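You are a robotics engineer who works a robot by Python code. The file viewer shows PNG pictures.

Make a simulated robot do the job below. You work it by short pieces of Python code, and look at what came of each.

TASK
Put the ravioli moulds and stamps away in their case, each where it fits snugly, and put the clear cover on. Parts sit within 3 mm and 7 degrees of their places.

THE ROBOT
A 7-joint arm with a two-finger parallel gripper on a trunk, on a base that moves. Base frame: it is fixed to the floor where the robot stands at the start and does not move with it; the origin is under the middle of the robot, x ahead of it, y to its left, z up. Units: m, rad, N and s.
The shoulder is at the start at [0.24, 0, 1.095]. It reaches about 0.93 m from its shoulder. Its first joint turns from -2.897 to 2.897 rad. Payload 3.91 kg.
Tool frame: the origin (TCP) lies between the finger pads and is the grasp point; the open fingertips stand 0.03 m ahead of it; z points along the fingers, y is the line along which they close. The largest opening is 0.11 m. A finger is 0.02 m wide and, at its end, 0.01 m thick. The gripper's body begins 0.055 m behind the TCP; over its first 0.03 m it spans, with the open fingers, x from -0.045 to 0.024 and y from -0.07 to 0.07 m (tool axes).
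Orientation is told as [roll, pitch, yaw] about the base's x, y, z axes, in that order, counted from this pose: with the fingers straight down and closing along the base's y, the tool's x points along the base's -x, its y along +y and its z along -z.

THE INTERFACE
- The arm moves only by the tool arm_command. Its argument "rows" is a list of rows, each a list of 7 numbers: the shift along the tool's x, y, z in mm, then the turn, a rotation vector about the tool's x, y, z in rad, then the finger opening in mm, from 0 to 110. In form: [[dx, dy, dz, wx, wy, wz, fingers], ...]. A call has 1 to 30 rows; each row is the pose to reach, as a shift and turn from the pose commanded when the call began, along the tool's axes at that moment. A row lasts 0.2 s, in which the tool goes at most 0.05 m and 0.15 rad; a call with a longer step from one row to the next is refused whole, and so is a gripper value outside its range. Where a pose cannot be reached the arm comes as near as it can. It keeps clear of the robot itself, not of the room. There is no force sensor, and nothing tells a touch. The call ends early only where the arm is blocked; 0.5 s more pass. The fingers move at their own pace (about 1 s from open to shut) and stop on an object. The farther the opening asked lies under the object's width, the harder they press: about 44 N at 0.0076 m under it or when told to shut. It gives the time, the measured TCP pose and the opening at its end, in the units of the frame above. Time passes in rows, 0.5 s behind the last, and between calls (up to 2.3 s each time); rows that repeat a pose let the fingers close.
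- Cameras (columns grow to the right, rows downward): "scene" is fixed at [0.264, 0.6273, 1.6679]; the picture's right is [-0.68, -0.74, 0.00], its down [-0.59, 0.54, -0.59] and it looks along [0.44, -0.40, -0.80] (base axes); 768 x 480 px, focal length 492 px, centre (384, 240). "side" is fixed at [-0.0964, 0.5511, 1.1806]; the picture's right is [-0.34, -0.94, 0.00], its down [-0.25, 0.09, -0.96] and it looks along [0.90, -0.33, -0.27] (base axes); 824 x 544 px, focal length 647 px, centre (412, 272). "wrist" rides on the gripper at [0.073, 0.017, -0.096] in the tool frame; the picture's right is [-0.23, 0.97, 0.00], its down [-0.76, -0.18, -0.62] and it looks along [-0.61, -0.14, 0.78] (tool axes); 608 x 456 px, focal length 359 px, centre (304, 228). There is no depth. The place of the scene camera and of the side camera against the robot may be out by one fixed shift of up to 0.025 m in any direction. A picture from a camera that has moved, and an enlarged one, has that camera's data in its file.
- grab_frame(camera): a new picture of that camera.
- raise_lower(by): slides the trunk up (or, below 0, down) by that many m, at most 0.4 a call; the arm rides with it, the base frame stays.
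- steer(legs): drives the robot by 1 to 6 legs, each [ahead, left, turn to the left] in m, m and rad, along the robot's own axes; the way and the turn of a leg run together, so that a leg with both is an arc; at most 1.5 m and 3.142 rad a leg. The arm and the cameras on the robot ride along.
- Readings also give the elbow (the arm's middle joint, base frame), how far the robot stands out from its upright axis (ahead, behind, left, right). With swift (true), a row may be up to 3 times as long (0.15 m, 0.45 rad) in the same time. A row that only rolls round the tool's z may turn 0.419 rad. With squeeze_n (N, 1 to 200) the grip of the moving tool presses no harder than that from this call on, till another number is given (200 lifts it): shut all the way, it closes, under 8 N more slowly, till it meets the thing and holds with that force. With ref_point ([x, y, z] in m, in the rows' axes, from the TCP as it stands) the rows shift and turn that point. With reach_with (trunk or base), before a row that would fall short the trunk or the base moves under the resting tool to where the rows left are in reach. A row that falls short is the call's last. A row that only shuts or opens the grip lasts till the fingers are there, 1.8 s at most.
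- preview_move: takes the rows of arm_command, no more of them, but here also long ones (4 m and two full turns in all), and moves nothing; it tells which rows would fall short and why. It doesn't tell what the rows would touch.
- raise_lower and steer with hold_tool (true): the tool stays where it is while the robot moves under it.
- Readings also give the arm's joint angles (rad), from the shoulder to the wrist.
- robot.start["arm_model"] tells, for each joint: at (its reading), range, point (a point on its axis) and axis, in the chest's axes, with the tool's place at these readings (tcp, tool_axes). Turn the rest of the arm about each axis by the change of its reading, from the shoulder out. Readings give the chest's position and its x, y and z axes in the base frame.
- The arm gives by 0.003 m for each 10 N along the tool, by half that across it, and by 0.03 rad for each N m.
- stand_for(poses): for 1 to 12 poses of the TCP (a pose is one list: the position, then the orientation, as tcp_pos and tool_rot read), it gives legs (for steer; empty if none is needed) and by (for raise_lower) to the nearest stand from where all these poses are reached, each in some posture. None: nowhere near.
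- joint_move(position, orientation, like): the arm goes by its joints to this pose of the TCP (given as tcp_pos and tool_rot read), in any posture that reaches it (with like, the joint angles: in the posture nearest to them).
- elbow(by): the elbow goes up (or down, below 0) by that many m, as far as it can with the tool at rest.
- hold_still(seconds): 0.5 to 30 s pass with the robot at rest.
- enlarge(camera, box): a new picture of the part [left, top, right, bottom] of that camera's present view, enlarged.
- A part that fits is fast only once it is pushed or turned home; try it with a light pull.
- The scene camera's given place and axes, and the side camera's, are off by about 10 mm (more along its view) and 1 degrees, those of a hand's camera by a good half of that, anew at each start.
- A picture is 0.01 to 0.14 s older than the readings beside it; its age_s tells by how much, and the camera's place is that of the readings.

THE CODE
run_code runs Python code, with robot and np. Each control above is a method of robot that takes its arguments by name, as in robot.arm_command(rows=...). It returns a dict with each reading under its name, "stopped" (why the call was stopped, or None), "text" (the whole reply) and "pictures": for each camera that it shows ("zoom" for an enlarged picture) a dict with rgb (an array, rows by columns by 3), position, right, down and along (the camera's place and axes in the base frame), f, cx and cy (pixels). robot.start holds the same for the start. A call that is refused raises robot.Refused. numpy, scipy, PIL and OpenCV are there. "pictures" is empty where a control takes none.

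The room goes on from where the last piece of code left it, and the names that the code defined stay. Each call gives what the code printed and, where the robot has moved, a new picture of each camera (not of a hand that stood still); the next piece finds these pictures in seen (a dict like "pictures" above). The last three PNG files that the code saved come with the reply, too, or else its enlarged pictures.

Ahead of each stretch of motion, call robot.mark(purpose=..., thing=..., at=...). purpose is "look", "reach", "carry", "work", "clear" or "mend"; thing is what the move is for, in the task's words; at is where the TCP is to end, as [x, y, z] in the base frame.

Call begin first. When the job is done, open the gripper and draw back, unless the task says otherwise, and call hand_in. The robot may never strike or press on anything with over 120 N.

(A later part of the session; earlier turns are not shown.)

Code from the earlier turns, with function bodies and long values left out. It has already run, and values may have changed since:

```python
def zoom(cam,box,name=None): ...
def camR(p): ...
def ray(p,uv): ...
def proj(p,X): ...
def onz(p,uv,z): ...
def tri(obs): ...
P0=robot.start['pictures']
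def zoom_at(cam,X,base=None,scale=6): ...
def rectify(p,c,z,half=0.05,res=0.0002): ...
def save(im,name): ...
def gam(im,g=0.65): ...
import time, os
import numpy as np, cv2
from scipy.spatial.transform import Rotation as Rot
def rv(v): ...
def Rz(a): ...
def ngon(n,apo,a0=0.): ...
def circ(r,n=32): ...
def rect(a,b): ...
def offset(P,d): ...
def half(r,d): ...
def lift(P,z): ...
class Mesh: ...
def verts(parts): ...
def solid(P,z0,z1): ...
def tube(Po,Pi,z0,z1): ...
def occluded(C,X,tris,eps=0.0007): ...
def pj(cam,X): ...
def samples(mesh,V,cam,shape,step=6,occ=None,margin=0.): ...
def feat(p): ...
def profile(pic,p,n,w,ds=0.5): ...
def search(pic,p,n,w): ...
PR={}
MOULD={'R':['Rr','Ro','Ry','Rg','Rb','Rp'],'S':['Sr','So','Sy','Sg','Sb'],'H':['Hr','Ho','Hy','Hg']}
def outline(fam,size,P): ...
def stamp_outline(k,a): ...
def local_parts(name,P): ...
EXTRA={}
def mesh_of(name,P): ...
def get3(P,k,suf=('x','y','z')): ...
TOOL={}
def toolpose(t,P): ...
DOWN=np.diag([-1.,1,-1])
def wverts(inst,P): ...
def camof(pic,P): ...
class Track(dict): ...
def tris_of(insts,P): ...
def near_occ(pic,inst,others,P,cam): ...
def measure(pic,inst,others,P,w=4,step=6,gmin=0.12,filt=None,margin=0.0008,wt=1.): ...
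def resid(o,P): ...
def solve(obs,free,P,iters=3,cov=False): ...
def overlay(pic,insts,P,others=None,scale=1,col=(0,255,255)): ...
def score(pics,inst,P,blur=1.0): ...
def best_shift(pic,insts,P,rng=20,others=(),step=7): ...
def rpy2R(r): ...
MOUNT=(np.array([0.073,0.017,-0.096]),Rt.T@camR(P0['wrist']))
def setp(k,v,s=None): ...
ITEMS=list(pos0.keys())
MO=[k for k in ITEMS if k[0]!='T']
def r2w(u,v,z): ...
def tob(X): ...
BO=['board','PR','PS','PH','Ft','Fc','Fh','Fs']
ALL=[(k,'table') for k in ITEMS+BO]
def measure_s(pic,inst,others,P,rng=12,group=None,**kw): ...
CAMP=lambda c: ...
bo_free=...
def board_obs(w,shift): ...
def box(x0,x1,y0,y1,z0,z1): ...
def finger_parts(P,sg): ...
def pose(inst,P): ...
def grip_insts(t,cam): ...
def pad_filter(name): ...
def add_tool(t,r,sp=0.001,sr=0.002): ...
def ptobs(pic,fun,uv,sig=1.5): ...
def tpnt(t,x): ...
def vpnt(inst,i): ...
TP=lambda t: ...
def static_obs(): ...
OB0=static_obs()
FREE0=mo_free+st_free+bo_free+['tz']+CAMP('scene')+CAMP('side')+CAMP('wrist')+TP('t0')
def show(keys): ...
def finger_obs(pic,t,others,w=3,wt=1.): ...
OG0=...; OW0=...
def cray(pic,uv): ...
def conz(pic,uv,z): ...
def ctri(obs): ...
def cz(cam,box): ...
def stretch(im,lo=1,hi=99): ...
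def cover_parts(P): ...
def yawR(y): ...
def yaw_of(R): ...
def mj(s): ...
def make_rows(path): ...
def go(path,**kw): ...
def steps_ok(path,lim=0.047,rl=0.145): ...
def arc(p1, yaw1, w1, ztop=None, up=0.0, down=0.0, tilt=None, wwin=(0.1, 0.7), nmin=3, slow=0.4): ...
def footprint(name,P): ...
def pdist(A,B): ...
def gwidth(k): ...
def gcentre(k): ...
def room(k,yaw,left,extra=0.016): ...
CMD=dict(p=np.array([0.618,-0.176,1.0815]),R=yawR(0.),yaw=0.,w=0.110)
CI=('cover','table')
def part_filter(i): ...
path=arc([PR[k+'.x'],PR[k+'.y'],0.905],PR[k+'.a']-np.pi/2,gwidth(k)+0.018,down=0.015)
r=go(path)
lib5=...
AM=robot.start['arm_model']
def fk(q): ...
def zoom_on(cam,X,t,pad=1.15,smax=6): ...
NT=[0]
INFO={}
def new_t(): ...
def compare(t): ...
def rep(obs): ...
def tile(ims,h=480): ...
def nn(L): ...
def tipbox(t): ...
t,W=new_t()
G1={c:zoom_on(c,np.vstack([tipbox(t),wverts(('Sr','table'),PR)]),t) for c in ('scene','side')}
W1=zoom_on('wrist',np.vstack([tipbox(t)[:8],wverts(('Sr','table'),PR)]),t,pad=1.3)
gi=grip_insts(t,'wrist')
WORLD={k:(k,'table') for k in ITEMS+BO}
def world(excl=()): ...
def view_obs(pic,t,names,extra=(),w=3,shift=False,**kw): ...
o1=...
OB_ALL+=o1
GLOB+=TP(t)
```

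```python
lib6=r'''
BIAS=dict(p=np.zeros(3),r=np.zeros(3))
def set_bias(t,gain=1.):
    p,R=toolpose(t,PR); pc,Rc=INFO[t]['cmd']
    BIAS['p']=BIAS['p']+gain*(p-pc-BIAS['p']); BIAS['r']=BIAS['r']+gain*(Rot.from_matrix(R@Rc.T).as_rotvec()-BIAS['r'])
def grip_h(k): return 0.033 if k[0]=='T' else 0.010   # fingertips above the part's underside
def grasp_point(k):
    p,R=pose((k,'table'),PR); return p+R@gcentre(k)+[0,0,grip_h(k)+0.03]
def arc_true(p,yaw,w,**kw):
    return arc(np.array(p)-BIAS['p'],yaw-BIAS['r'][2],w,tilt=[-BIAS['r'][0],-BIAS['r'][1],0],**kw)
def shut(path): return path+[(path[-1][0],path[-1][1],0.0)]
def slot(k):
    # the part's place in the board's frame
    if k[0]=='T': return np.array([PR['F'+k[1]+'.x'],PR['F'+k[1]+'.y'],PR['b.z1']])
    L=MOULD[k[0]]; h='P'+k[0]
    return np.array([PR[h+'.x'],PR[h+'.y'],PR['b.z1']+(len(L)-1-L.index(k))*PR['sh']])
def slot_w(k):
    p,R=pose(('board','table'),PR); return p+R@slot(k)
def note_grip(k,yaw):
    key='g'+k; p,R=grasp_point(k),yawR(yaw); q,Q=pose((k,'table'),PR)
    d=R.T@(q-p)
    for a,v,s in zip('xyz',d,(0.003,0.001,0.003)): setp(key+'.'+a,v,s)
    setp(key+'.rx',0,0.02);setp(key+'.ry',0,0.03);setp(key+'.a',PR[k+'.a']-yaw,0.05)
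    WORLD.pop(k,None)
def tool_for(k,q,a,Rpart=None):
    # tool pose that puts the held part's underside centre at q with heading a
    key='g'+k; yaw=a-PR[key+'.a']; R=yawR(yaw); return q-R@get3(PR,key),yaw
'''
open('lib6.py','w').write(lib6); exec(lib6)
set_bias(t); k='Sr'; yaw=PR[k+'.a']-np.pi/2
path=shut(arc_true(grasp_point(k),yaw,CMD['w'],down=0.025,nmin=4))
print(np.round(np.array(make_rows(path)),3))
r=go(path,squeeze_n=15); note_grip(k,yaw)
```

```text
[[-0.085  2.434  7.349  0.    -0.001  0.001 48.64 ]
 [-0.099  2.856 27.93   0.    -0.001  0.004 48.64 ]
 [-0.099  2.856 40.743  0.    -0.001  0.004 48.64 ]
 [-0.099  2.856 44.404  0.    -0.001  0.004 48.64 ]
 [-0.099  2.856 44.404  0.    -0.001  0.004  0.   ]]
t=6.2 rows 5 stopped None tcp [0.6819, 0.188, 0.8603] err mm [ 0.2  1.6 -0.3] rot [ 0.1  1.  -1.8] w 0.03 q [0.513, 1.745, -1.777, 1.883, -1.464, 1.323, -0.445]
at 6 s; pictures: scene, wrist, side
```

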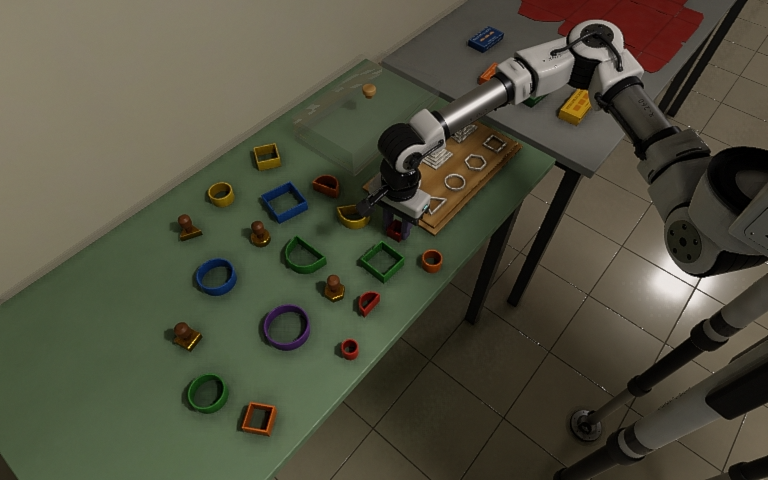

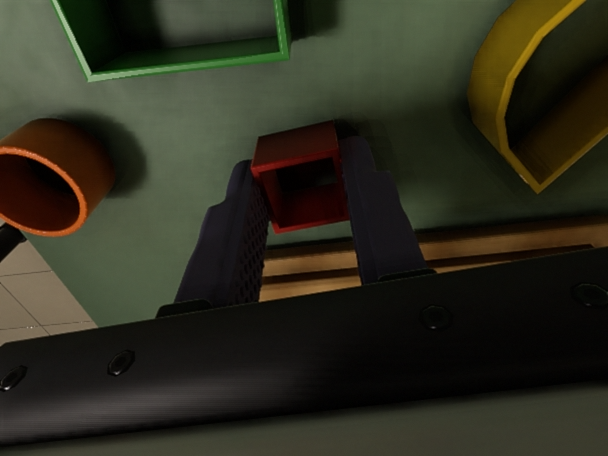

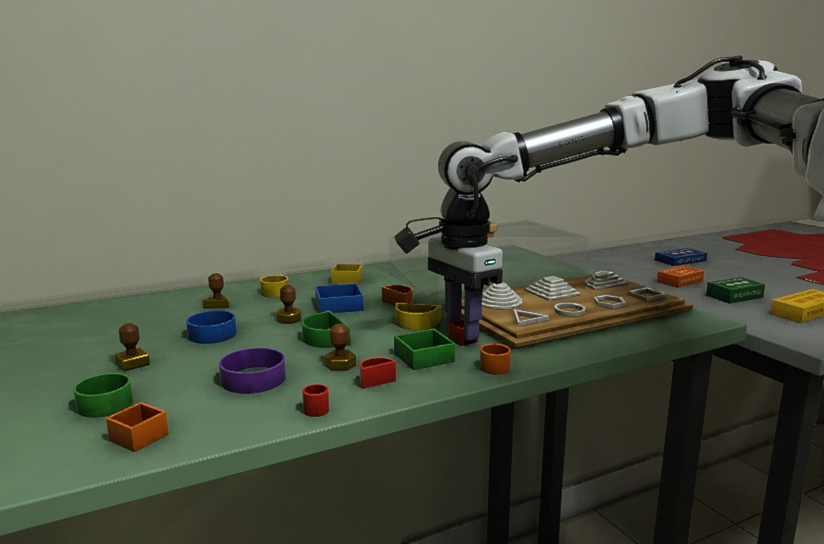

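```python
lib7=r'''
GK=lambda k:['g'+k+'.'+a for a in ('x','y','z','rx','ry','a')]
def visible_names(pic,names,P):
    cam=camof(pic,P); h,w=pic['rgb'].shape[:2]; out=[]
    for k in names:
        V=wverts(WORLD[k],P)
        if (((V-cam[0])@cam[1][:,2])<0.03).any() and k!='board': continue
        q=pj(cam,V)
        if ((q[:,0]>0)&(q[:,0]<w)&(q[:,1]>0)&(q[:,1]<h)).any(): out.append(k)
    return out
SNAP={}
def look(k=None,focus=None,draw=True,verbose=True,free_extra=(),near=0.16):
    t,W=new_t()
    # start from the commanded pose plus the last bias, blended with the readings
    pc,Rc=INFO[t]['cmd']; pm=(2*(pc+BIAS['p'])+INFO[t]['read'][0]+INFO[t]['cam'][0]+INFO[t]['fk'][0])/5
    TOOL[t]=(pm,Rot.from_matrix([INFO[t]['read'][1],INFO[t]['cam'][1],INFO[t]['fk'][1],rv(BIAS['r'])@Rc]).mean().as_matrix())
    held=[(k,('tool',t,'g'+k))] if k else []
    X=[tipbox(t)]+[wverts(h,PR) if k!='cover' else wverts(h,PR)[8:] for h in held]+([wverts(WORLD[focus],PR)] if focus else [])
    pics=[zoom_on(c,np.vstack(X),t) for c in ('scene','side')]
    pics+=[zoom_on('wrist',np.vstack([X[0][:8]]+X[1:]),t,pad=1.12),W]
    p,R=toolpose(t,PR)
    names=[n for n in WORLD if n=='board' or np.linalg.norm(wverts(WORLD[n],PR).mean(0)[:2]-p[:2])<near]
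    free=TP(t)+(GK(k) if k else [])+list(free_extra)
    for it in range(4):
        obs=[]
        for pic in pics:
            gi=grip_insts(t,pic['cam']); oth=world()+gi+held; wr=pic['cam']=='wrist'
            mmpx=np.linalg.norm(camof(pic,PR)[0]-(p-[0,0,0.03]))/pic['f']*1000
            w=max(2,min(8,[1.0,0.9,0.7,0.6][it]/mmpx)); rng=int(max(3,2.2/mmpx))
            L=[]
            if pic is not W:
                for h in held: L.append(measure_s(pic,h,oth,PR,rng=rng,w=w) if it==0 else measure(pic,h,oth,PR,w=w))
                if it>0 or wr: L+=finger_obs(pic,t,world()+held,w=w,wt=0.6)
            if wr:
                for n in visible_names(pic,names,PR):
                    if n=='board' and (it<2 or pic is not W): continue
                    kw=dict(w=w,margin=0.0015,wt=(0.4 if n=='board' else 0.7 if pic is W else 1))
                    L.append(measure_s(pic,WORLD[n],oth,PR,rng=rng,**kw) if it==0 else measure(pic,WORLD[n],oth,PR,**kw))
            obs+=nn(L)
        if it==0:
            for o in obs:o['sig']*=2.5
        sd=solve(obs,free,PR,2,cov=True)
    SNAP[t]=dict(obs=obs,free=free,pics=pics,held=held,world=world())
    if verbose:
        rep(obs); compare(t)
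        if k: print('  in hand',np.round([PR[x]*1000 for x in GK(k)[:5]],2),'a',round(np.degrees(PR['g'+k+'.a']),2),'sd',np.round([sd[x]*1000 for x in GK(k)],2))
    if k and focus: print('  off place (board axes) mm',off_place(held[0],k))
    if draw: save(np.vstack([tile([overlay(q,world()+held+grip_insts(t,q['cam'])[:2],PR,others=world()+held+grip_insts(t,q['cam'])) for q in pics[:3]],456)]),'a.png')
    return t
def sym(k): return {'R':0,'S':np.pi/2,'H':2*np.pi,'Tt':2*np.pi/3,'Tc':0,'Th':np.pi/3,'Ts':np.pi/2,'c':np.pi}[k if k[0]=='T' else k[0]]
def off_place(inst,k):
    q,Q=pose(inst,PR); p,R=pose(('board','table'),PR); d=R.T@(q-p)-slot(k); M=R.T@Q
    a=np.arctan2(M[1,0],M[0,0]); s=sym(k); a=(a+s/2)%s-s/2 if s else 0
    return np.round(d*1000,2),'turn deg',round(float(np.degrees(a)),2),'tilt deg',np.round(np.degrees(M[:2,2]),2)
'''
open('lib7.py','w').write(lib7); exec(lib7)
t0_=time.time(); t=look('Sr'); print(time.time()-t0_)
```

```text
[('sc', 'Sr', 114, 0.15), ('sc', 'fP', 26, 0.32), ('sc', 'fN', 22, 0.18), ('si', 'Sr', 111, 0.22), ('si', 'fP', 82, 0.24), ('si', 'fN', 51, 0.12), ('wr', 'Sr', 451, 0.08), ('wr', 'fP', 58, 0.21), ('wr', 'fN', 63, 0.31), ('wr', 'Ro', 109, 0.16), ('wr', 'Sg', 173, 0.15), ('wr', 'Hy', 169, 0.14), ('wr', 'board', 144, 0.32)]
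  t2 read - cmd [ 0.16  1.58 -0.3 ] [ 0.1  1.  -1.8]
  t2 cam - cmd [-0.75  1.86 -0.52] [ 1.6  1.4 -2.6]
  t2 fk - cmd [-0.36  0.55 -1.87] [ 1.6  0.5 -3.8]
  t2 vis - cmd [-0.83  1.16 -0.72] [ 2.2 -0.  -1.8]
  in hand [-1.42  0.02 40.11 -2.6  -4.28] a 89.46 sd [0.06 0.06 0.08 2.85 2.12 2.72]
9.724305152893066
at 6 s; pictures: none, as the robot has not moved
```

```python
def draw(t,name='a.png'):
    S=SNAP[t]; ims=[]
    for q in S['pics']:
        gi=grip_insts(t,q['cam']); im=overlay(q,S['world']+S['held']+gi[:2],PR,others=S['world']+S['held']+gi); ims.append(im)
    a=tile(ims[:2]); b=tile(ims[2:4]); b=np.pad(b,((0,0),(0,a.shape[1]-b.shape[1]),(0,0)))
    save(np.vstack([a,b]),name)
lib7=lib7.replace("def look(k=None,focus=None,draw=True","def look(k=None,focus=None,drawit=True")
lib7='\n'.join(l if not l.strip().startswith('if draw:') else "    if drawit: draw(t)" for l in lib7.split('\n'))
_S=SNAP; exec(lib7); SNAP.update(_S)
draw('t2'); print(PR['t2.w'])
```

```text
0.029451273398680294
at 6 s; pictures: a.png
```

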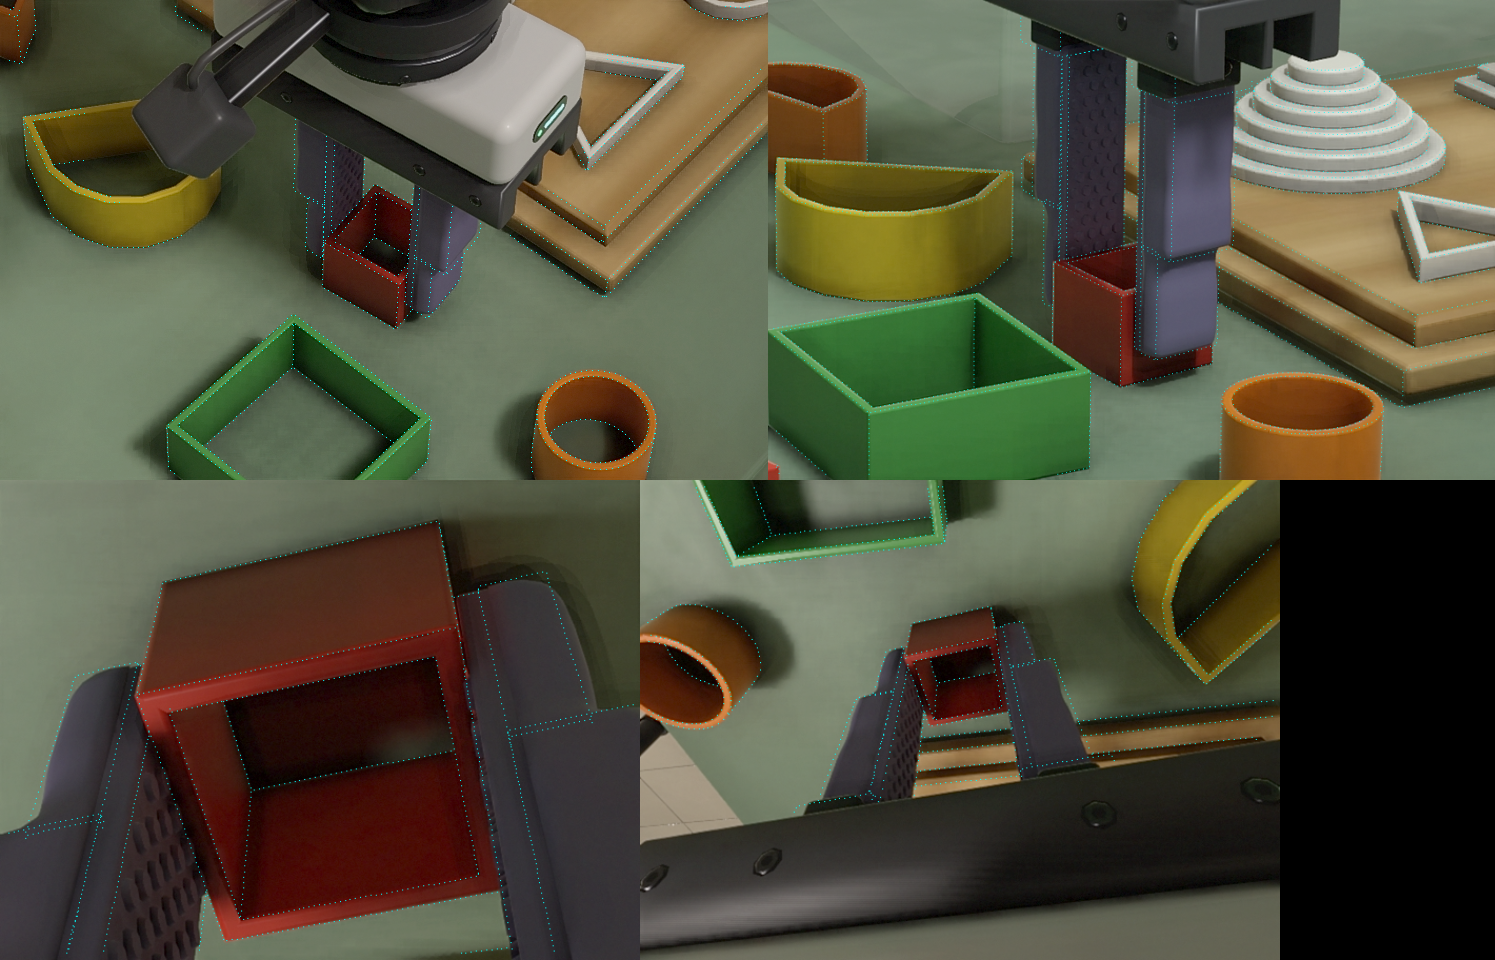

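```python
lib8=r'''
def obstacles(excl=()):
    out=[]
    for n,inst in list(WORLD.items())+([('cover',CI)] if 'cover' not in excl else []):
        if n in excl: continue
        p,R=pose(inst,PR)
        for loops,c in local_parts(n,PR):
            V=np.vstack(loops)@R.T+p; out.append((n,cv2.convexHull((V[:,:2]*1000).astype(np.float32)),V[:,2].max(),V[:,:2].mean(0),np.linalg.norm(V[:,:2]-V[:,:2].mean(0),axis=1).max()))
    return out
def clearance(path,k=None,excl=()):
    # least distance (mm) of fingers, hand and held part to things along the path
    obs=obstacles(excl); full=[(CMD['p'],CMD['R'],CMD['w'] if k is None else gwidth(k))]+list(path); res={}
    held=None
    if k:
        key='g'+k; lo=local_parts(k,PR)[0][0][0]; lo=np.vstack([lo+(np.roll(lo,-1,0)-lo)*s for s in ((0,) if len(lo)>12 else (0,.25,.5,.75))])
        held=lo@(DOWN@Rz(PR[key+'.a'])).T+get3(PR,key)
    for (p0,R0,w0),(p1,R1,w1) in zip(full[:-1],full[1:]):
        dr=Rot.from_matrix(R0.T@R1).as_rotvec()
        for s in (0.34,0.67,1):
            p=p0+(p1-p0)*s+BIAS['p']; R=R0@rv(dr*s); w=gwidth(k) if k else max(w0,w1)
            L=[[x,sg*(w/2+y),z] for sg in (1,-1) for x in (-.01,0,.01) for y,z in ((0,.03),(.0105,.03),(.016,.001))]
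            L+=[[x,y,-0.055] for x in (-.045,.024) for y in (-.07,0,.07)]+[[0.09,0.02,-0.09]]
            X=np.array(L); X=np.vstack([X,held]) if k else X; X=X@R.T+p
            for n,hull,top,c,rad in obs:
                for x in X[(np.linalg.norm(X[:,:2]-c,axis=1)<rad+0.025)&(X[:,2]<top+0.025)]:
                    d=np.hypot(max(0,-cv2.pointPolygonTest(hull,(float(x[0]*1000),float(x[1]*1000)),True)),max(0,(x[2]-top)*1000))
                    res[n]=min(res.get(n,99),round(float(d),1))
    return dict(sorted(((n,d) for n,d in res.items() if d<25),key=lambda x:x[1]))
def place_pose(k,dz,a=None):
    ba=PR['board.a']; key='g'+k
    if a is None: a=PLACE_A[k]
    return tool_for(k,slot_w(k)+[0,0,dz],a)
PLACE_A={}
def choose_a(k,yaw_want):
    s=sym(k); a=yaw_want+PR['g'+k+'.a']
    PLACE_A[k]=a if s==0 else PR['board.a']+np.round((a-PR['board.a'])/s)*s
YP=PR['board.a']-np.pi/2
'''
open('lib8.py','w').write(lib8); exec(lib8)
set_bias('t2',0.5)
k='Sr'; choose_a(k,YP); p,yaw=place_pose(k,0.011)
path=arc_true(p,yaw,0.0,ztop=0.945,up=0.02,down=0.012)
print(np.round(np.array([q[0] for q in path]),4),clearance(path,k))
robot.mark(purpose='carry',thing='red square mould',at=list(map(float,place_pose(k,0)[0])))
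r=go(path); t=look(k,'PS')
```

```text
[[ 0.6817  0.1864  0.8727]
 [ 0.6829  0.184   0.9033]
 [ 0.693   0.1625  0.9354]
 [ 0.7097  0.1267  0.9449]
 [ 0.7272  0.0895  0.945 ]
 [ 0.7446  0.0523  0.945 ]
 [ 0.762   0.0152  0.9434]
 [ 0.7752 -0.013   0.934 ]
 [ 0.7777 -0.0182  0.9168]
 [ 0.7777 -0.0182  0.9114]] {'PS': 6.7}
t=8.4 rows 10 stopped None tcp [0.778, -0.0195, 0.9104] err mm [ 0.3 -1.3 -1. ] rot [ 2.9 -0.7 -1.8] w 0.0302 q [0.857, 1.768, -1.698, 1.658, -1.384, 1.429, -0.922]
[('sc', 'Sr', 97, 0.28), ('sc', 'fP', 8, 0.28), ('sc', 'fN', 27, 0.13), ('si', 'Sr', 94, 0.16), ('si', 'fP', 7, 0.19), ('si', 'fN', 44, 0.12), ('wr', 'Sr', 284, 0.12), ('wr', 'fP', 36, 0.07), ('wr', 'fN', 14, 0.26), ('wr', 'PS', 617, 0.25), ('wr', 'Fh', 57, 0.21), ('wr', 'board', 160, 0.22), ('wr', 'PS', 287, 0.22), ('wr', 'PH', 86, 0.53), ('wr', 'Fc', 148, 0.35), ('wr', 'Fh', 80, 0.37)]
  t3 read - cmd [ 0.3  -1.25 -0.95] [ 2.9 -0.7 -1.8]
  t3 cam - cmd [ 0.41 -0.43 -0.69] [ 3.7  0.1 -1.5]
  t3 fk - cmd [-0.08 -2.06 -1.41] [ 1.7 -0.5 -1.1]
  t3 vis - cmd [-0.93 -2.1  -0.54] [ 0.6 -0.6 -0.9]
  in hand [-0.78  0.15 39.05 -4.81 -2.2 ] a 89.71 sd [0.07 0.07 0.11 2.94 2.43 3.2 ]
  off place (board axes) mm (array([ 0.34, -1.96, 12.22]), 'turn deg', 0.19, 'tilt deg', array([0.24, 0.2 ]))
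at 8 s; pictures: scene, wrist, side, a.png
```

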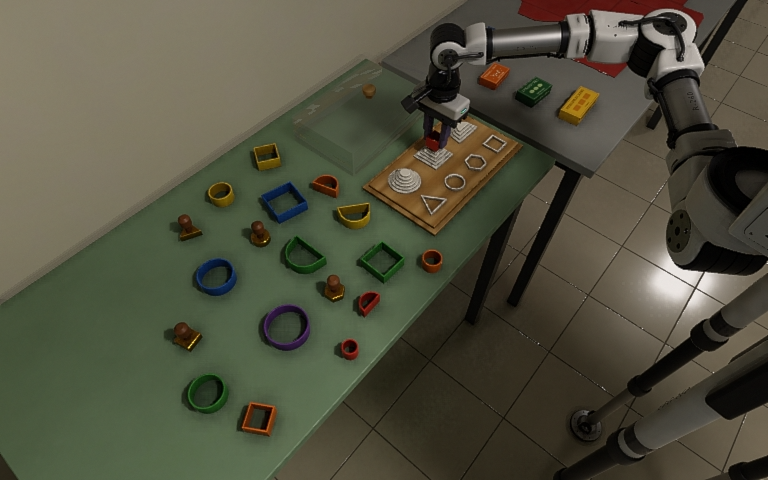

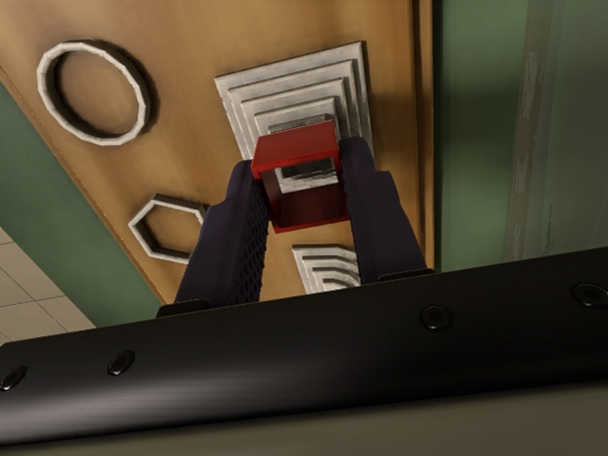

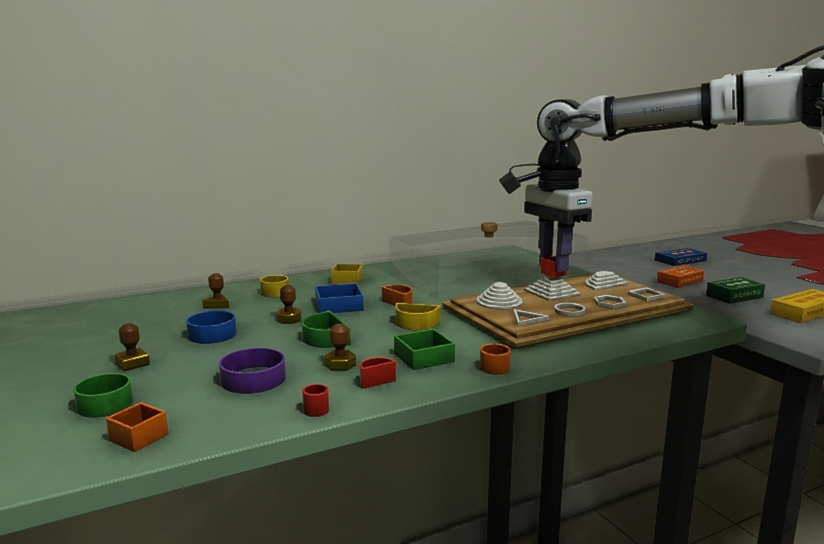

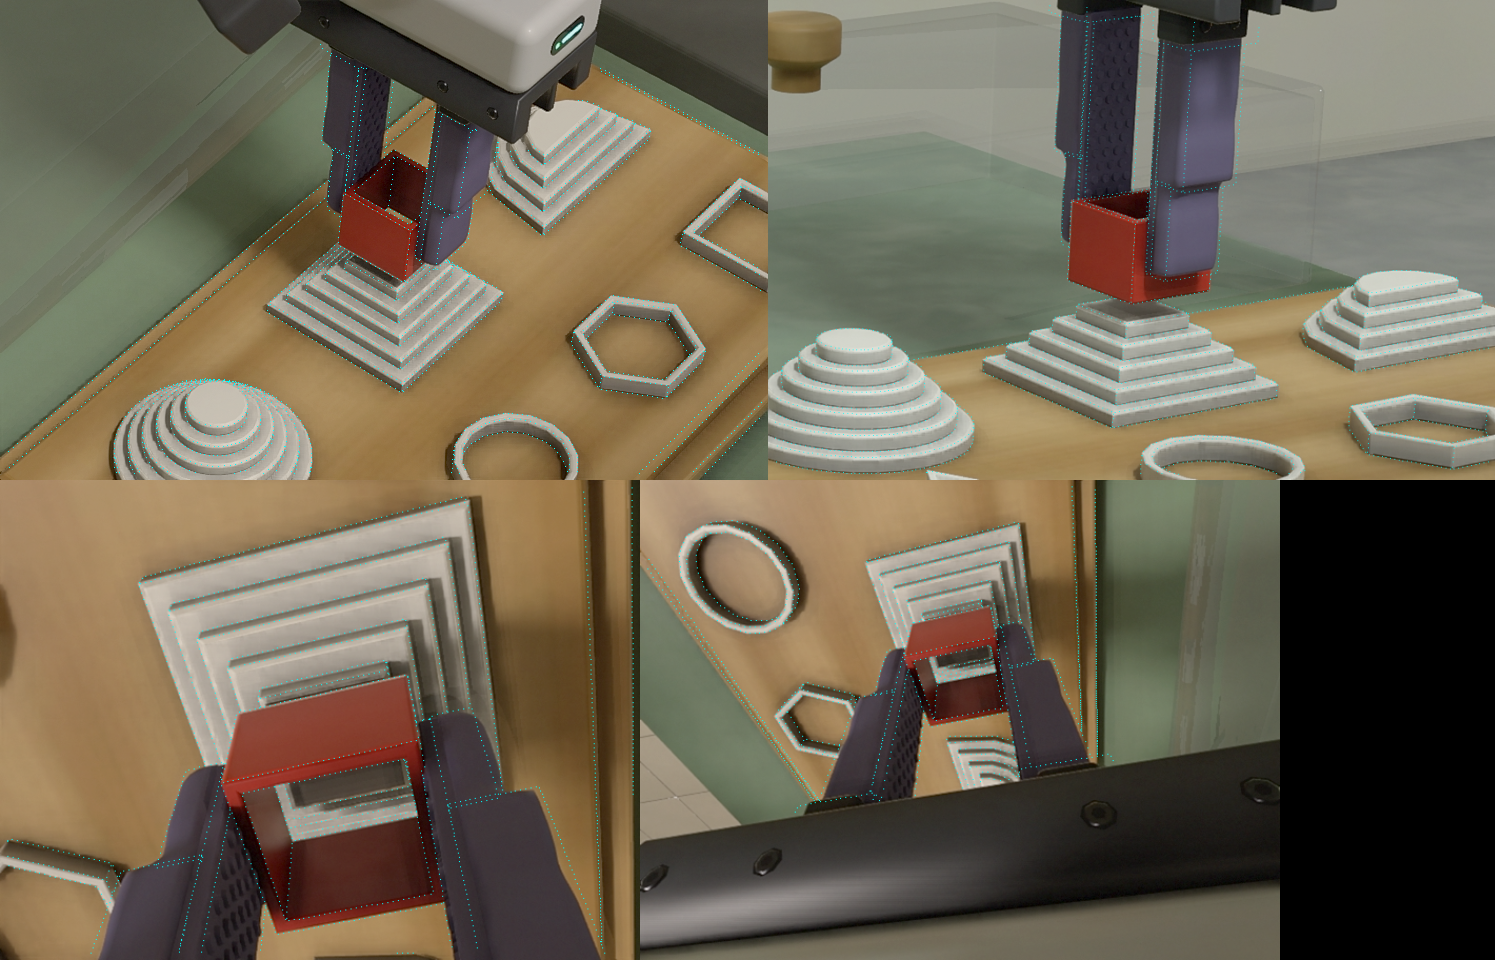

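```python
W=robot.grab_frame(camera='wrist'); print(W['text']); print(W['pictures']['wrist']['position'],SNAP['t3']['pics'][3]['position'])
d=np.abs(W['pictures']['wrist']['rgb'].astype(int)-SNAP['t3']['pics'][3]['rgb']); print(d.mean(),d.max())
t=look('Sr','PS',drawit=False)
def remeasure(t,near=0.2):
    S=SNAP[t]; obs=[]; p,R=toolpose(t,PR); W=S['pics'][3]
    for pic in S['pics']:
        gi=grip_insts(t,pic['cam']); oth=S['world']+gi+S['held']; wr=pic['cam']=='wrist'
        mmpx=np.linalg.norm(camof(pic,PR)[0]-(p-[0,0,0.03]))/pic['f']*1000; w=max(2,min(8,0.7/mmpx)); L=[]
        if pic is not W:
            L+=[measure(pic,h,oth,PR,w=w) for h in S['held']]+finger_obs(pic,t,S['world']+S['held'],w=w,wt=0.6)
        if wr:
            for inst in S['world']:
                if inst[0]!='board' and np.linalg.norm(wverts(inst,PR).mean(0)[:2]-p[:2])>near: continue
                L.append(measure(pic,inst,oth,PR,w=w*(2 if inst[0]=='board' else 1),margin=0.0015,wt=(0.4 if inst[0]=='board' else 0.7 if pic is W else 1)))
        obs+=nn(L)
    S['obs']=obs; return obs
def global_fit(ts,iters=2):
    for it in range(iters):
        obs=list(OB_ALL); free=list(GLOB)
        for t in ts:
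            obs+=remeasure(t) if it else SNAP[t]['obs']; free+=[f for f in SNAP[t]['free'] if f not in free]
        solve(obs,free,PR,3)
t0_=time.time(); global_fit(['t2','t4'],3); print(time.time()-t0_)
for t in ('t2','t4'): rep(SNAP[t]['obs']); compare(t)
show(['tz']+CAMP('scene')+CAMP('side')+CAMP('wrist')+['f.e','f.hx','f.z','Sr.s','Rp.s','mh','wall']+bo_free+GK('Sr'))
print(off_place(SNAP['t4']['held'][0],'Sr')); draw('t4')
```

```text
taken
[0.7858 0.0557 1.0068] [0.7858 0.0557 1.0068]
1.4631304824561404 7
[('sc', 'Sr', 96, 0.28), ('sc', 'fP', 7, 0.16), ('sc', 'fN', 27, 0.12), ('si', 'Sr', 98, 0.17), ('si', 'fP', 8, 0.21), ('si', 'fN', 43, 0.21), ('wr', 'Sr', 280, 0.13), ('wr', 'fP', 37, 0.07), ('wr', 'fN', 11, 0.24), ('wr', 'PS', 611, 0.25), ('wr', 'PH', 15, 0.15), ('wr', 'Fh', 54, 0.15), ('wr', 'board', 160, 0.32), ('wr', 'PS', 281, 0.23), ('wr', 'PH', 82, 0.34), ('wr', 'Fc', 150, 0.39), ('wr', 'Fh', 80, 0.29)]
  t4 read - cmd [ 0.3  -1.25 -0.95] [ 2.9 -0.7 -1.8]
  t4 cam - cmd [ 0.41 -0.43 -0.69] [ 3.7  0.1 -1.5]
  t4 fk - cmd [-0.08 -2.06 -1.41] [ 1.7 -0.5 -1.1]
  t4 vis - cmd [-0.84 -2.23 -0.72] [ 2.7  1.1 -0.7]
  in hand [-0.73  0.17 38.9  -3.82 -2.99] a 89.69 sd [0.07 0.07 0.11 2.95 2.41 3.18]
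  off place (board axes) mm (array([ 0.38, -1.98, 12.19]), 'turn deg', 0.18, 'tilt deg', array([0.27, 0.11]))
16.06633472442627
[('sc', 'Sr', 116, 0.15), ('sc', 'fP', 26, 0.29), ('sc', 'fN', 22, 0.11), ('si', 'Sr', 116, 0.17), ('si', 'fP', 81, 0.2), ('si', 'fN', 51, 0.09), ('wr', 'Sr', 454, 0.08), ('wr', 'fP', 59, 0.12), ('wr', 'fN', 65, 0.17), ('wr', 'board', 9, 0.07), ('wr', 'Ro', 110, 0.14), ('wr', 'Sg', 176, 0.1), ('wr', 'Hy', 169, 0.13), ('wr', 'board', 143, 0.24)]
  t2 read - cmd [ 0.16  1.58 -0.3 ] [ 0.1  1.  -1.8]
  t2 cam - cmd [-0.75  1.86 -0.52] [ 1.6  1.4 -2.6]
  t2 fk - cmd [-0.36  0.55 -1.87] [ 1.6  0.5 -3.8]
  t2 vis - cmd [-0.62  1.13 -1.05] [ 2.1 -0.8 -1.7]
[('sc', 'Sr', 104, 0.25), ('sc', 'fP', 23, 0.34), ('sc', 'fN', 27, 0.12), ('si', 'Sr', 112, 0.26), ('si', 'fP', 64, 0.25), ('si', 'fN', 45, 0.05), ('wr', 'Sr', 278, 0.12), ('wr', 'fP', 38, 0.18), ('wr', 'fN', 41, 0.17), ('wr', 'board', 204, 0.16), ('wr', 'PS', 615, 0.18), ('wr', 'PH', 13, 0.13), ('wr', 'Fh', 57, 0.22), ('wr', 'board', 275, 0.92), ('wr', 'PS', 282, 0.21), ('wr', 'PH', 83, 0.39), ('wr', 'Fc', 148, 0.36), ('wr', 'Fh', 77, 0.34)]
  t4 read - cmd [ 0.3  -1.25 -0.95] [ 2.9 -0.7 -1.8]
  t4 cam - cmd [ 0.41 -0.43 -0.69] [ 3.7  0.1 -1.5]
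  t4 fk - cmd [-0.08 -2.06 -1.41] [ 1.7 -0.5 -1.1]
  t4 vis - cmd [-0.67 -1.73 -0.16] [ 3.4 -0.6  0.3]
{'tz': 819.72, 'scene.x': 1.08, 'scene.y': 0.25, 'scene.z': -23.55, 'scene.rx': -1.19, 'scene.ry': 20.08, 'scene.rz': -6.94, 'side.x': -2.18, 'side.y': 4.54, 'side.z': -18.0, 'side.rx': 3.8, 'side.ry': -0.74, 'side.rz': -9.59, 'wrist.x': -4.33, 'wrist.y': -0.02, 'wrist.z': -0.84, 'wrist.rx': -2.45, 'wrist.ry': 6.16, 'wrist.rz': 6.97, 'f.e': 0.56, 'f.hx': 9.62, 'f.z': 29.97, 'Sr.s': 15.34, 'Rp.s': 39.43, 'mh': 25.82, 'wall': 2.45, 'board.x': 743.24, 'board.y': -26.58, 'board.a': 117.54, 'b.a0': 99.21, 'b.b0': 175.08, 'b.a1': 88.01, 'b.b1': 163.64, 'b.z0': 10.33, 'b.z1': 19.74, 'sh': 4.96, 'fw': 2.8, 'fh': 6.93, 'PR.x': 34.14, 'PR.y': 108.15, 'PR.s': 11.17, 'PS.x': 34.18, 'PS.y': 3.42, 'PS.s': 12.09, 'PH.x': 34.89, 'PH.y': -105.74, 'PH.s': -0.8, 'Ft.x': -52.68, 'Ft.y': 120.13, 'Ft.s': 13.5, 'Fc.x': -52.78, 'Fc.y': 40.2, 'Fc.s': 19.97, 'Fh.x': -52.81, 'Fh.y': -39.76, 'Fh.s': 18.73, 'Fs.x': -52.87, 'Fs.y': -119.71, 'Fs.s': 17.48, 'PR.d': 5.01, 'PS.d': 5.02, 'PH.d': 4.96, 'gSr.x': -1.39, 'gSr.y': 0.08, 'gSr.z': 39.82, 'gSr.rx': -3.95, 'gSr.ry': -4.26, 'gSr.a': 1561.6}
(array([ 0.27, -2.17, 12.09]), 'turn deg', 0.06, 'tilt deg', array([0.17, 0.16]))
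at 8 s; pictures: a.png
```

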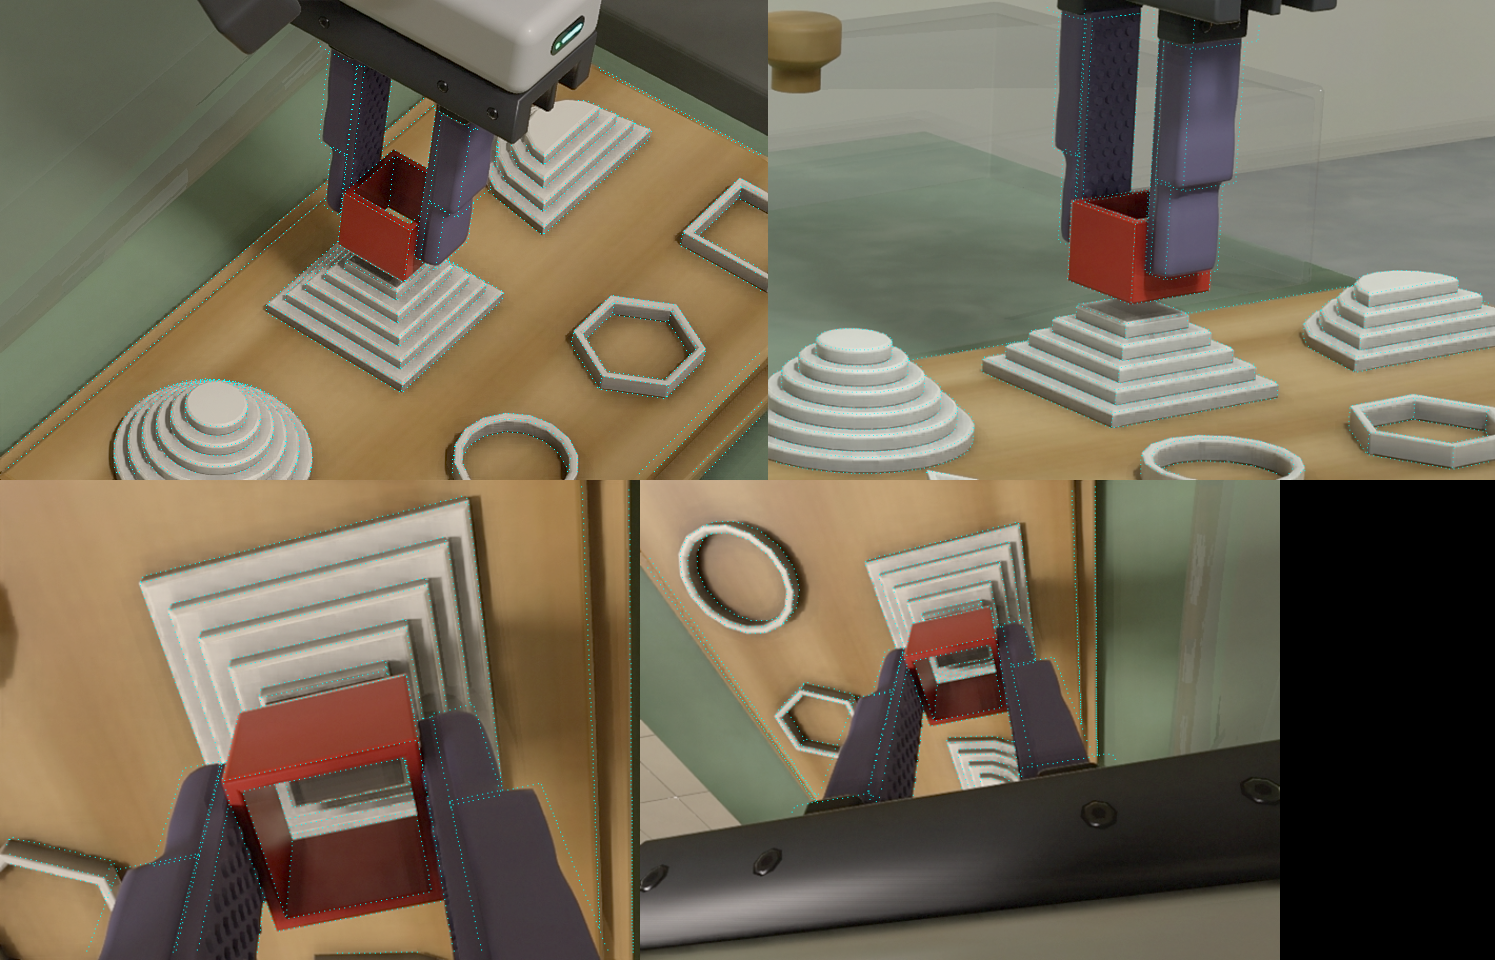

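```python
def cross(t,k):
    S=SNAP[t]; h=S['held'][0]; keep=dict(PR)
    for name,sel in (('fixed',lambda o:o['cam']['cam']!='wrist'),('wrist',lambda o:o['cam']['cam']=='wrist'),('wrist noboard',lambda o:o['cam']['cam']=='wrist' and o['inst'][0] in (k,'PS','PR','PH','fP','fN')+tuple(MO))):
        obs=[o for o in S['obs'] if sel(o)]
        solve(obs,TP(t)+(GK(k) if name=='fixed' else []),PR,4); print(name,off_place(h,k),np.round([PR[x]*1000 for x in GK(k)[:3]],2)); PR.update(keep)
cross('t4','Sr')
S=SNAP['t4']
def crop(pic,insts,X,half,sc,others):
    c=pj(camof(pic,PR),np.atleast_2d(X))[0]; im=overlay(pic,insts,PR,others=others,scale=sc); u,v=(c*sc).astype(int); h=half*sc
    im=np.pad(im,((h,h),(h,h),(0,0))); return im[v:v+2*h,u:u+2*h]
X=slot_w('Sr')+[0,0,0.008]
save(np.hstack([crop(q,S['world']+S['held'],X,130,3,S['world']+S['held']+grip_insts('t4',q['cam'])) for q in S['pics'][:2]]),'a.png')
q=S['pics'][2]; save(overlay(q,S['world']+S['held'],PR,others=S['world']+S['held']+grip_insts('t4','wrist'),scale=2),'b.png')
```

```text
fixed (array([ 0.12, -2.11, 12.2 ]), 'turn deg', -0.24, 'tilt deg', array([ 0.13, -0.06])) [-1.51 -0.06 39.07]
wrist (array([ 0.16, -2.31, 11.61]), 'turn deg', 0.08, 'tilt deg', array([0.18, 0.26])) [-1.39  0.08 39.82]
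wrist noboard (array([ 0.14, -2.3 , 11.63]), 'turn deg', 0.01, 'tilt deg', array([0.17, 0.21])) [-1.39  0.08 39.82]
at 8 s; pictures: a.png, b.png
```

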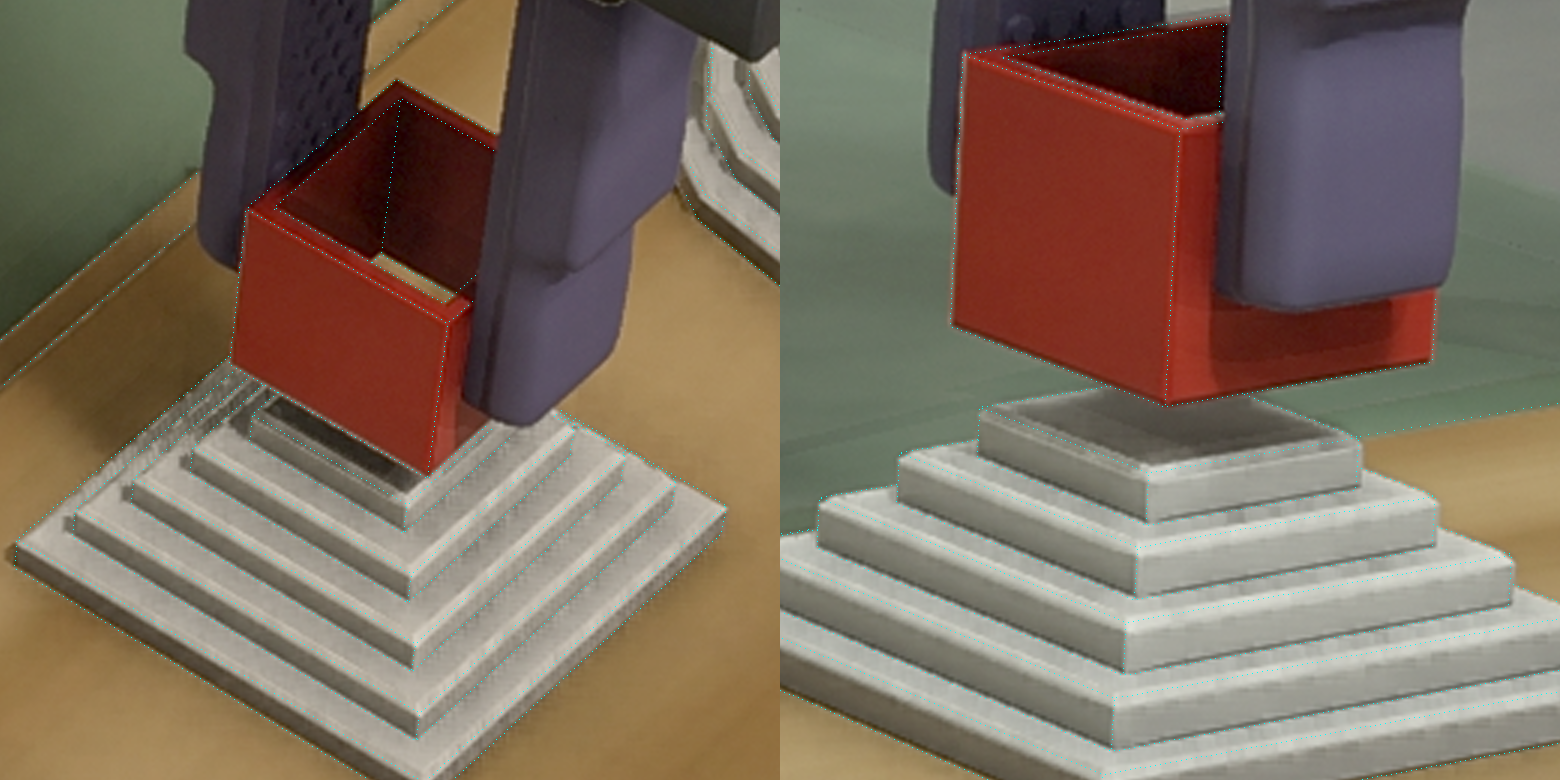

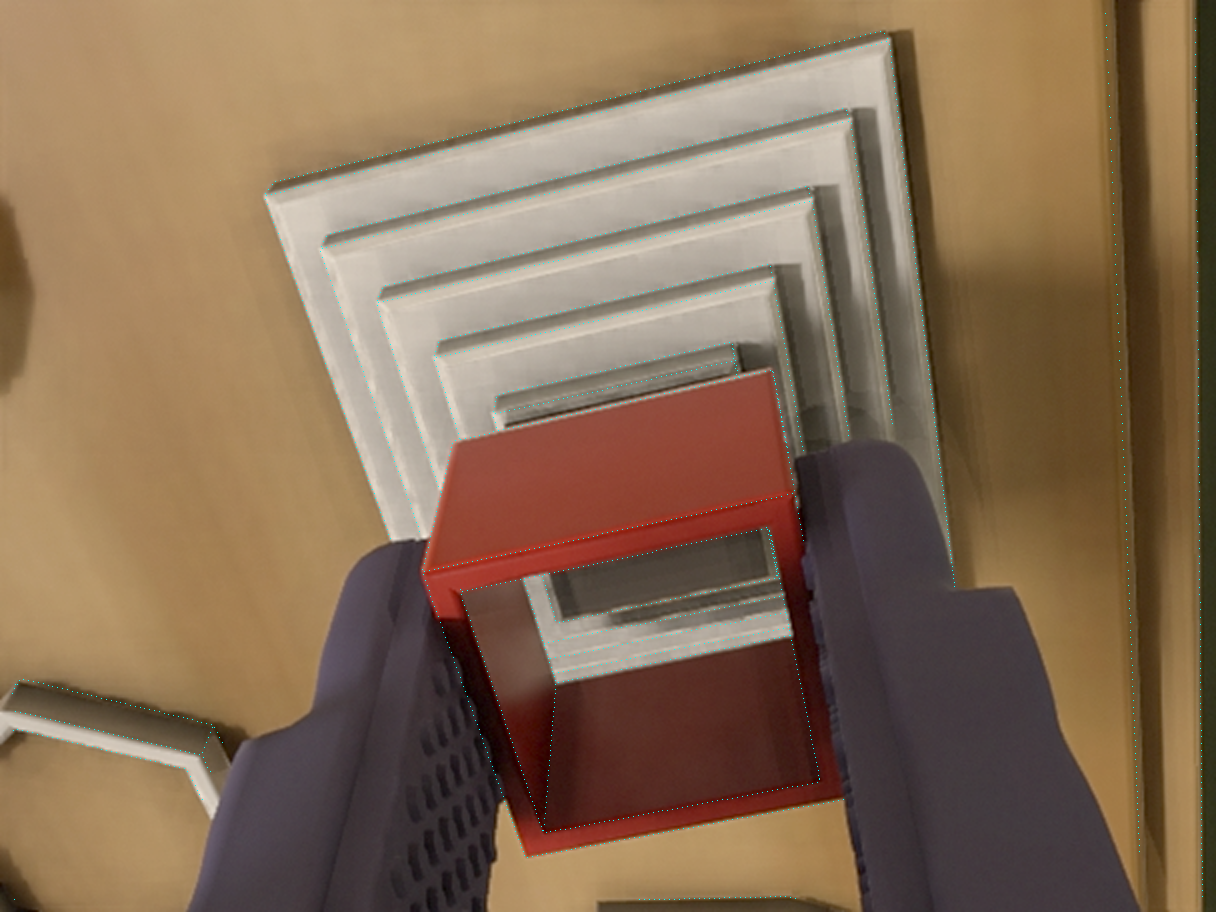

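```python
lib9=r'''
def insert_path(k,t,dz_end=0.0,first=None):
    h=SNAP[t]['held'][0]; q,Q=pose(h,PR); p,R=toolpose(t,PR)
    d,_,da,_,tl=off_place(h,k); Rb=Rz(PR['board.a'])
    M=Rot.from_rotvec(np.cross(Q[:,2],[0,0,1.])*0.6).as_matrix(); M=Rz(-np.radians(da))@M
    goal=slot_w(k)+[0,0,dz_end]; pt=goal+M@(p-q); dp=pt-p
    H=-dp[2]; p0,R0=CMD['p'],CMD['R']; R1=M@R0
    first=min(0.003,H*0.25) if first is None else first
    zs=[first,first*2]
    while H-zs[-1]>0.0125: zs.append(min(zs[-1]+0.011,H-0.007))
    zs+=[(zs[-1]+H)/2+0.0005,H]
    print('  correction mm',np.round(dp*1000,2),'deg',np.round(np.degrees(Rot.from_matrix(M).as_rotvec()),2))
    return [(p0+np.r_[dp[:2],-z],R1,CMD['w']) for z in zs]
'''
open('lib9.py','w').write(lib9); exec(lib9)
set_bias('t4'); path=insert_path('Sr','t4'); print(np.round(np.array(make_rows(path)),3))
r=go(path); t=look('Sr','PS')
```

```text
correction mm [ -0.59   2.04 -12.09] deg [ 0.11 -0.09 -0.06]
[[ 2.108 -0.322  2.996 -0.002  0.002  0.001  0.   ]
 [ 2.114 -0.322  5.996 -0.002  0.002  0.001  0.   ]
 [ 2.12  -0.322  9.54  -0.002  0.002  0.001  0.   ]
 [ 2.124 -0.322 12.084 -0.002  0.002  0.001  0.   ]]
t=9.6 rows 4 stopped None tcp [0.7763, -0.0171, 0.9004] err mm [-0.8 -0.9  1.1] rot [-3.2  2.4 -2.7] w 0.0302 q [0.852, 1.756, -1.714, 1.665, -1.4, 1.414, -0.909]
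[('sc', 'Sr', 97, 0.13), ('sc', 'fP', 36, 0.42), ('sc', 'fN', 27, 0.17), ('si', 'Sr', 92, 0.1), ('si', 'fP', 72, 0.15), ('si', 'fN', 45, 0.12), ('wr', 'Sr', 254, 0.13), ('wr', 'fP', 39, 0.22), ('wr', 'fN', 46, 0.15), ('wr', 'PS', 539, 0.12), ('wr', 'Fh', 42, 0.26), ('wr', 'board', 221, 0.49), ('wr', 'PS', 242, 0.13), ('wr', 'PH', 48, 0.32), ('wr', 'Fc', 153, 0.31), ('wr', 'Fh', 70, 0.31)]
  t5 read - cmd [-0.81 -0.9   1.14] [-3.2  2.4 -2.7]
  t5 cam - cmd [ 0.39 -1.    1.35] [-0.6 -1.6 -0.9]
  t5 fk - cmd [-0.74 -1.72 -0.21] [-2.2  0.5 -2. ]
  t5 vis - cmd [-1.05 -0.97  0.66] [-1.9  2.7 -0.1]
  in hand [-1.54  0.16 40.25 -1.33  3.2 ] a 89.64 sd [0.08 0.07 0.1  3.15 2.72 3.19]
  off place (board axes) mm (array([-0.36,  0.47,  0.39]), 'turn deg', 0.16, 'tilt deg', array([ 0.15, -0.09]))
at 10 s; pictures: scene, wrist, side, a.png
```

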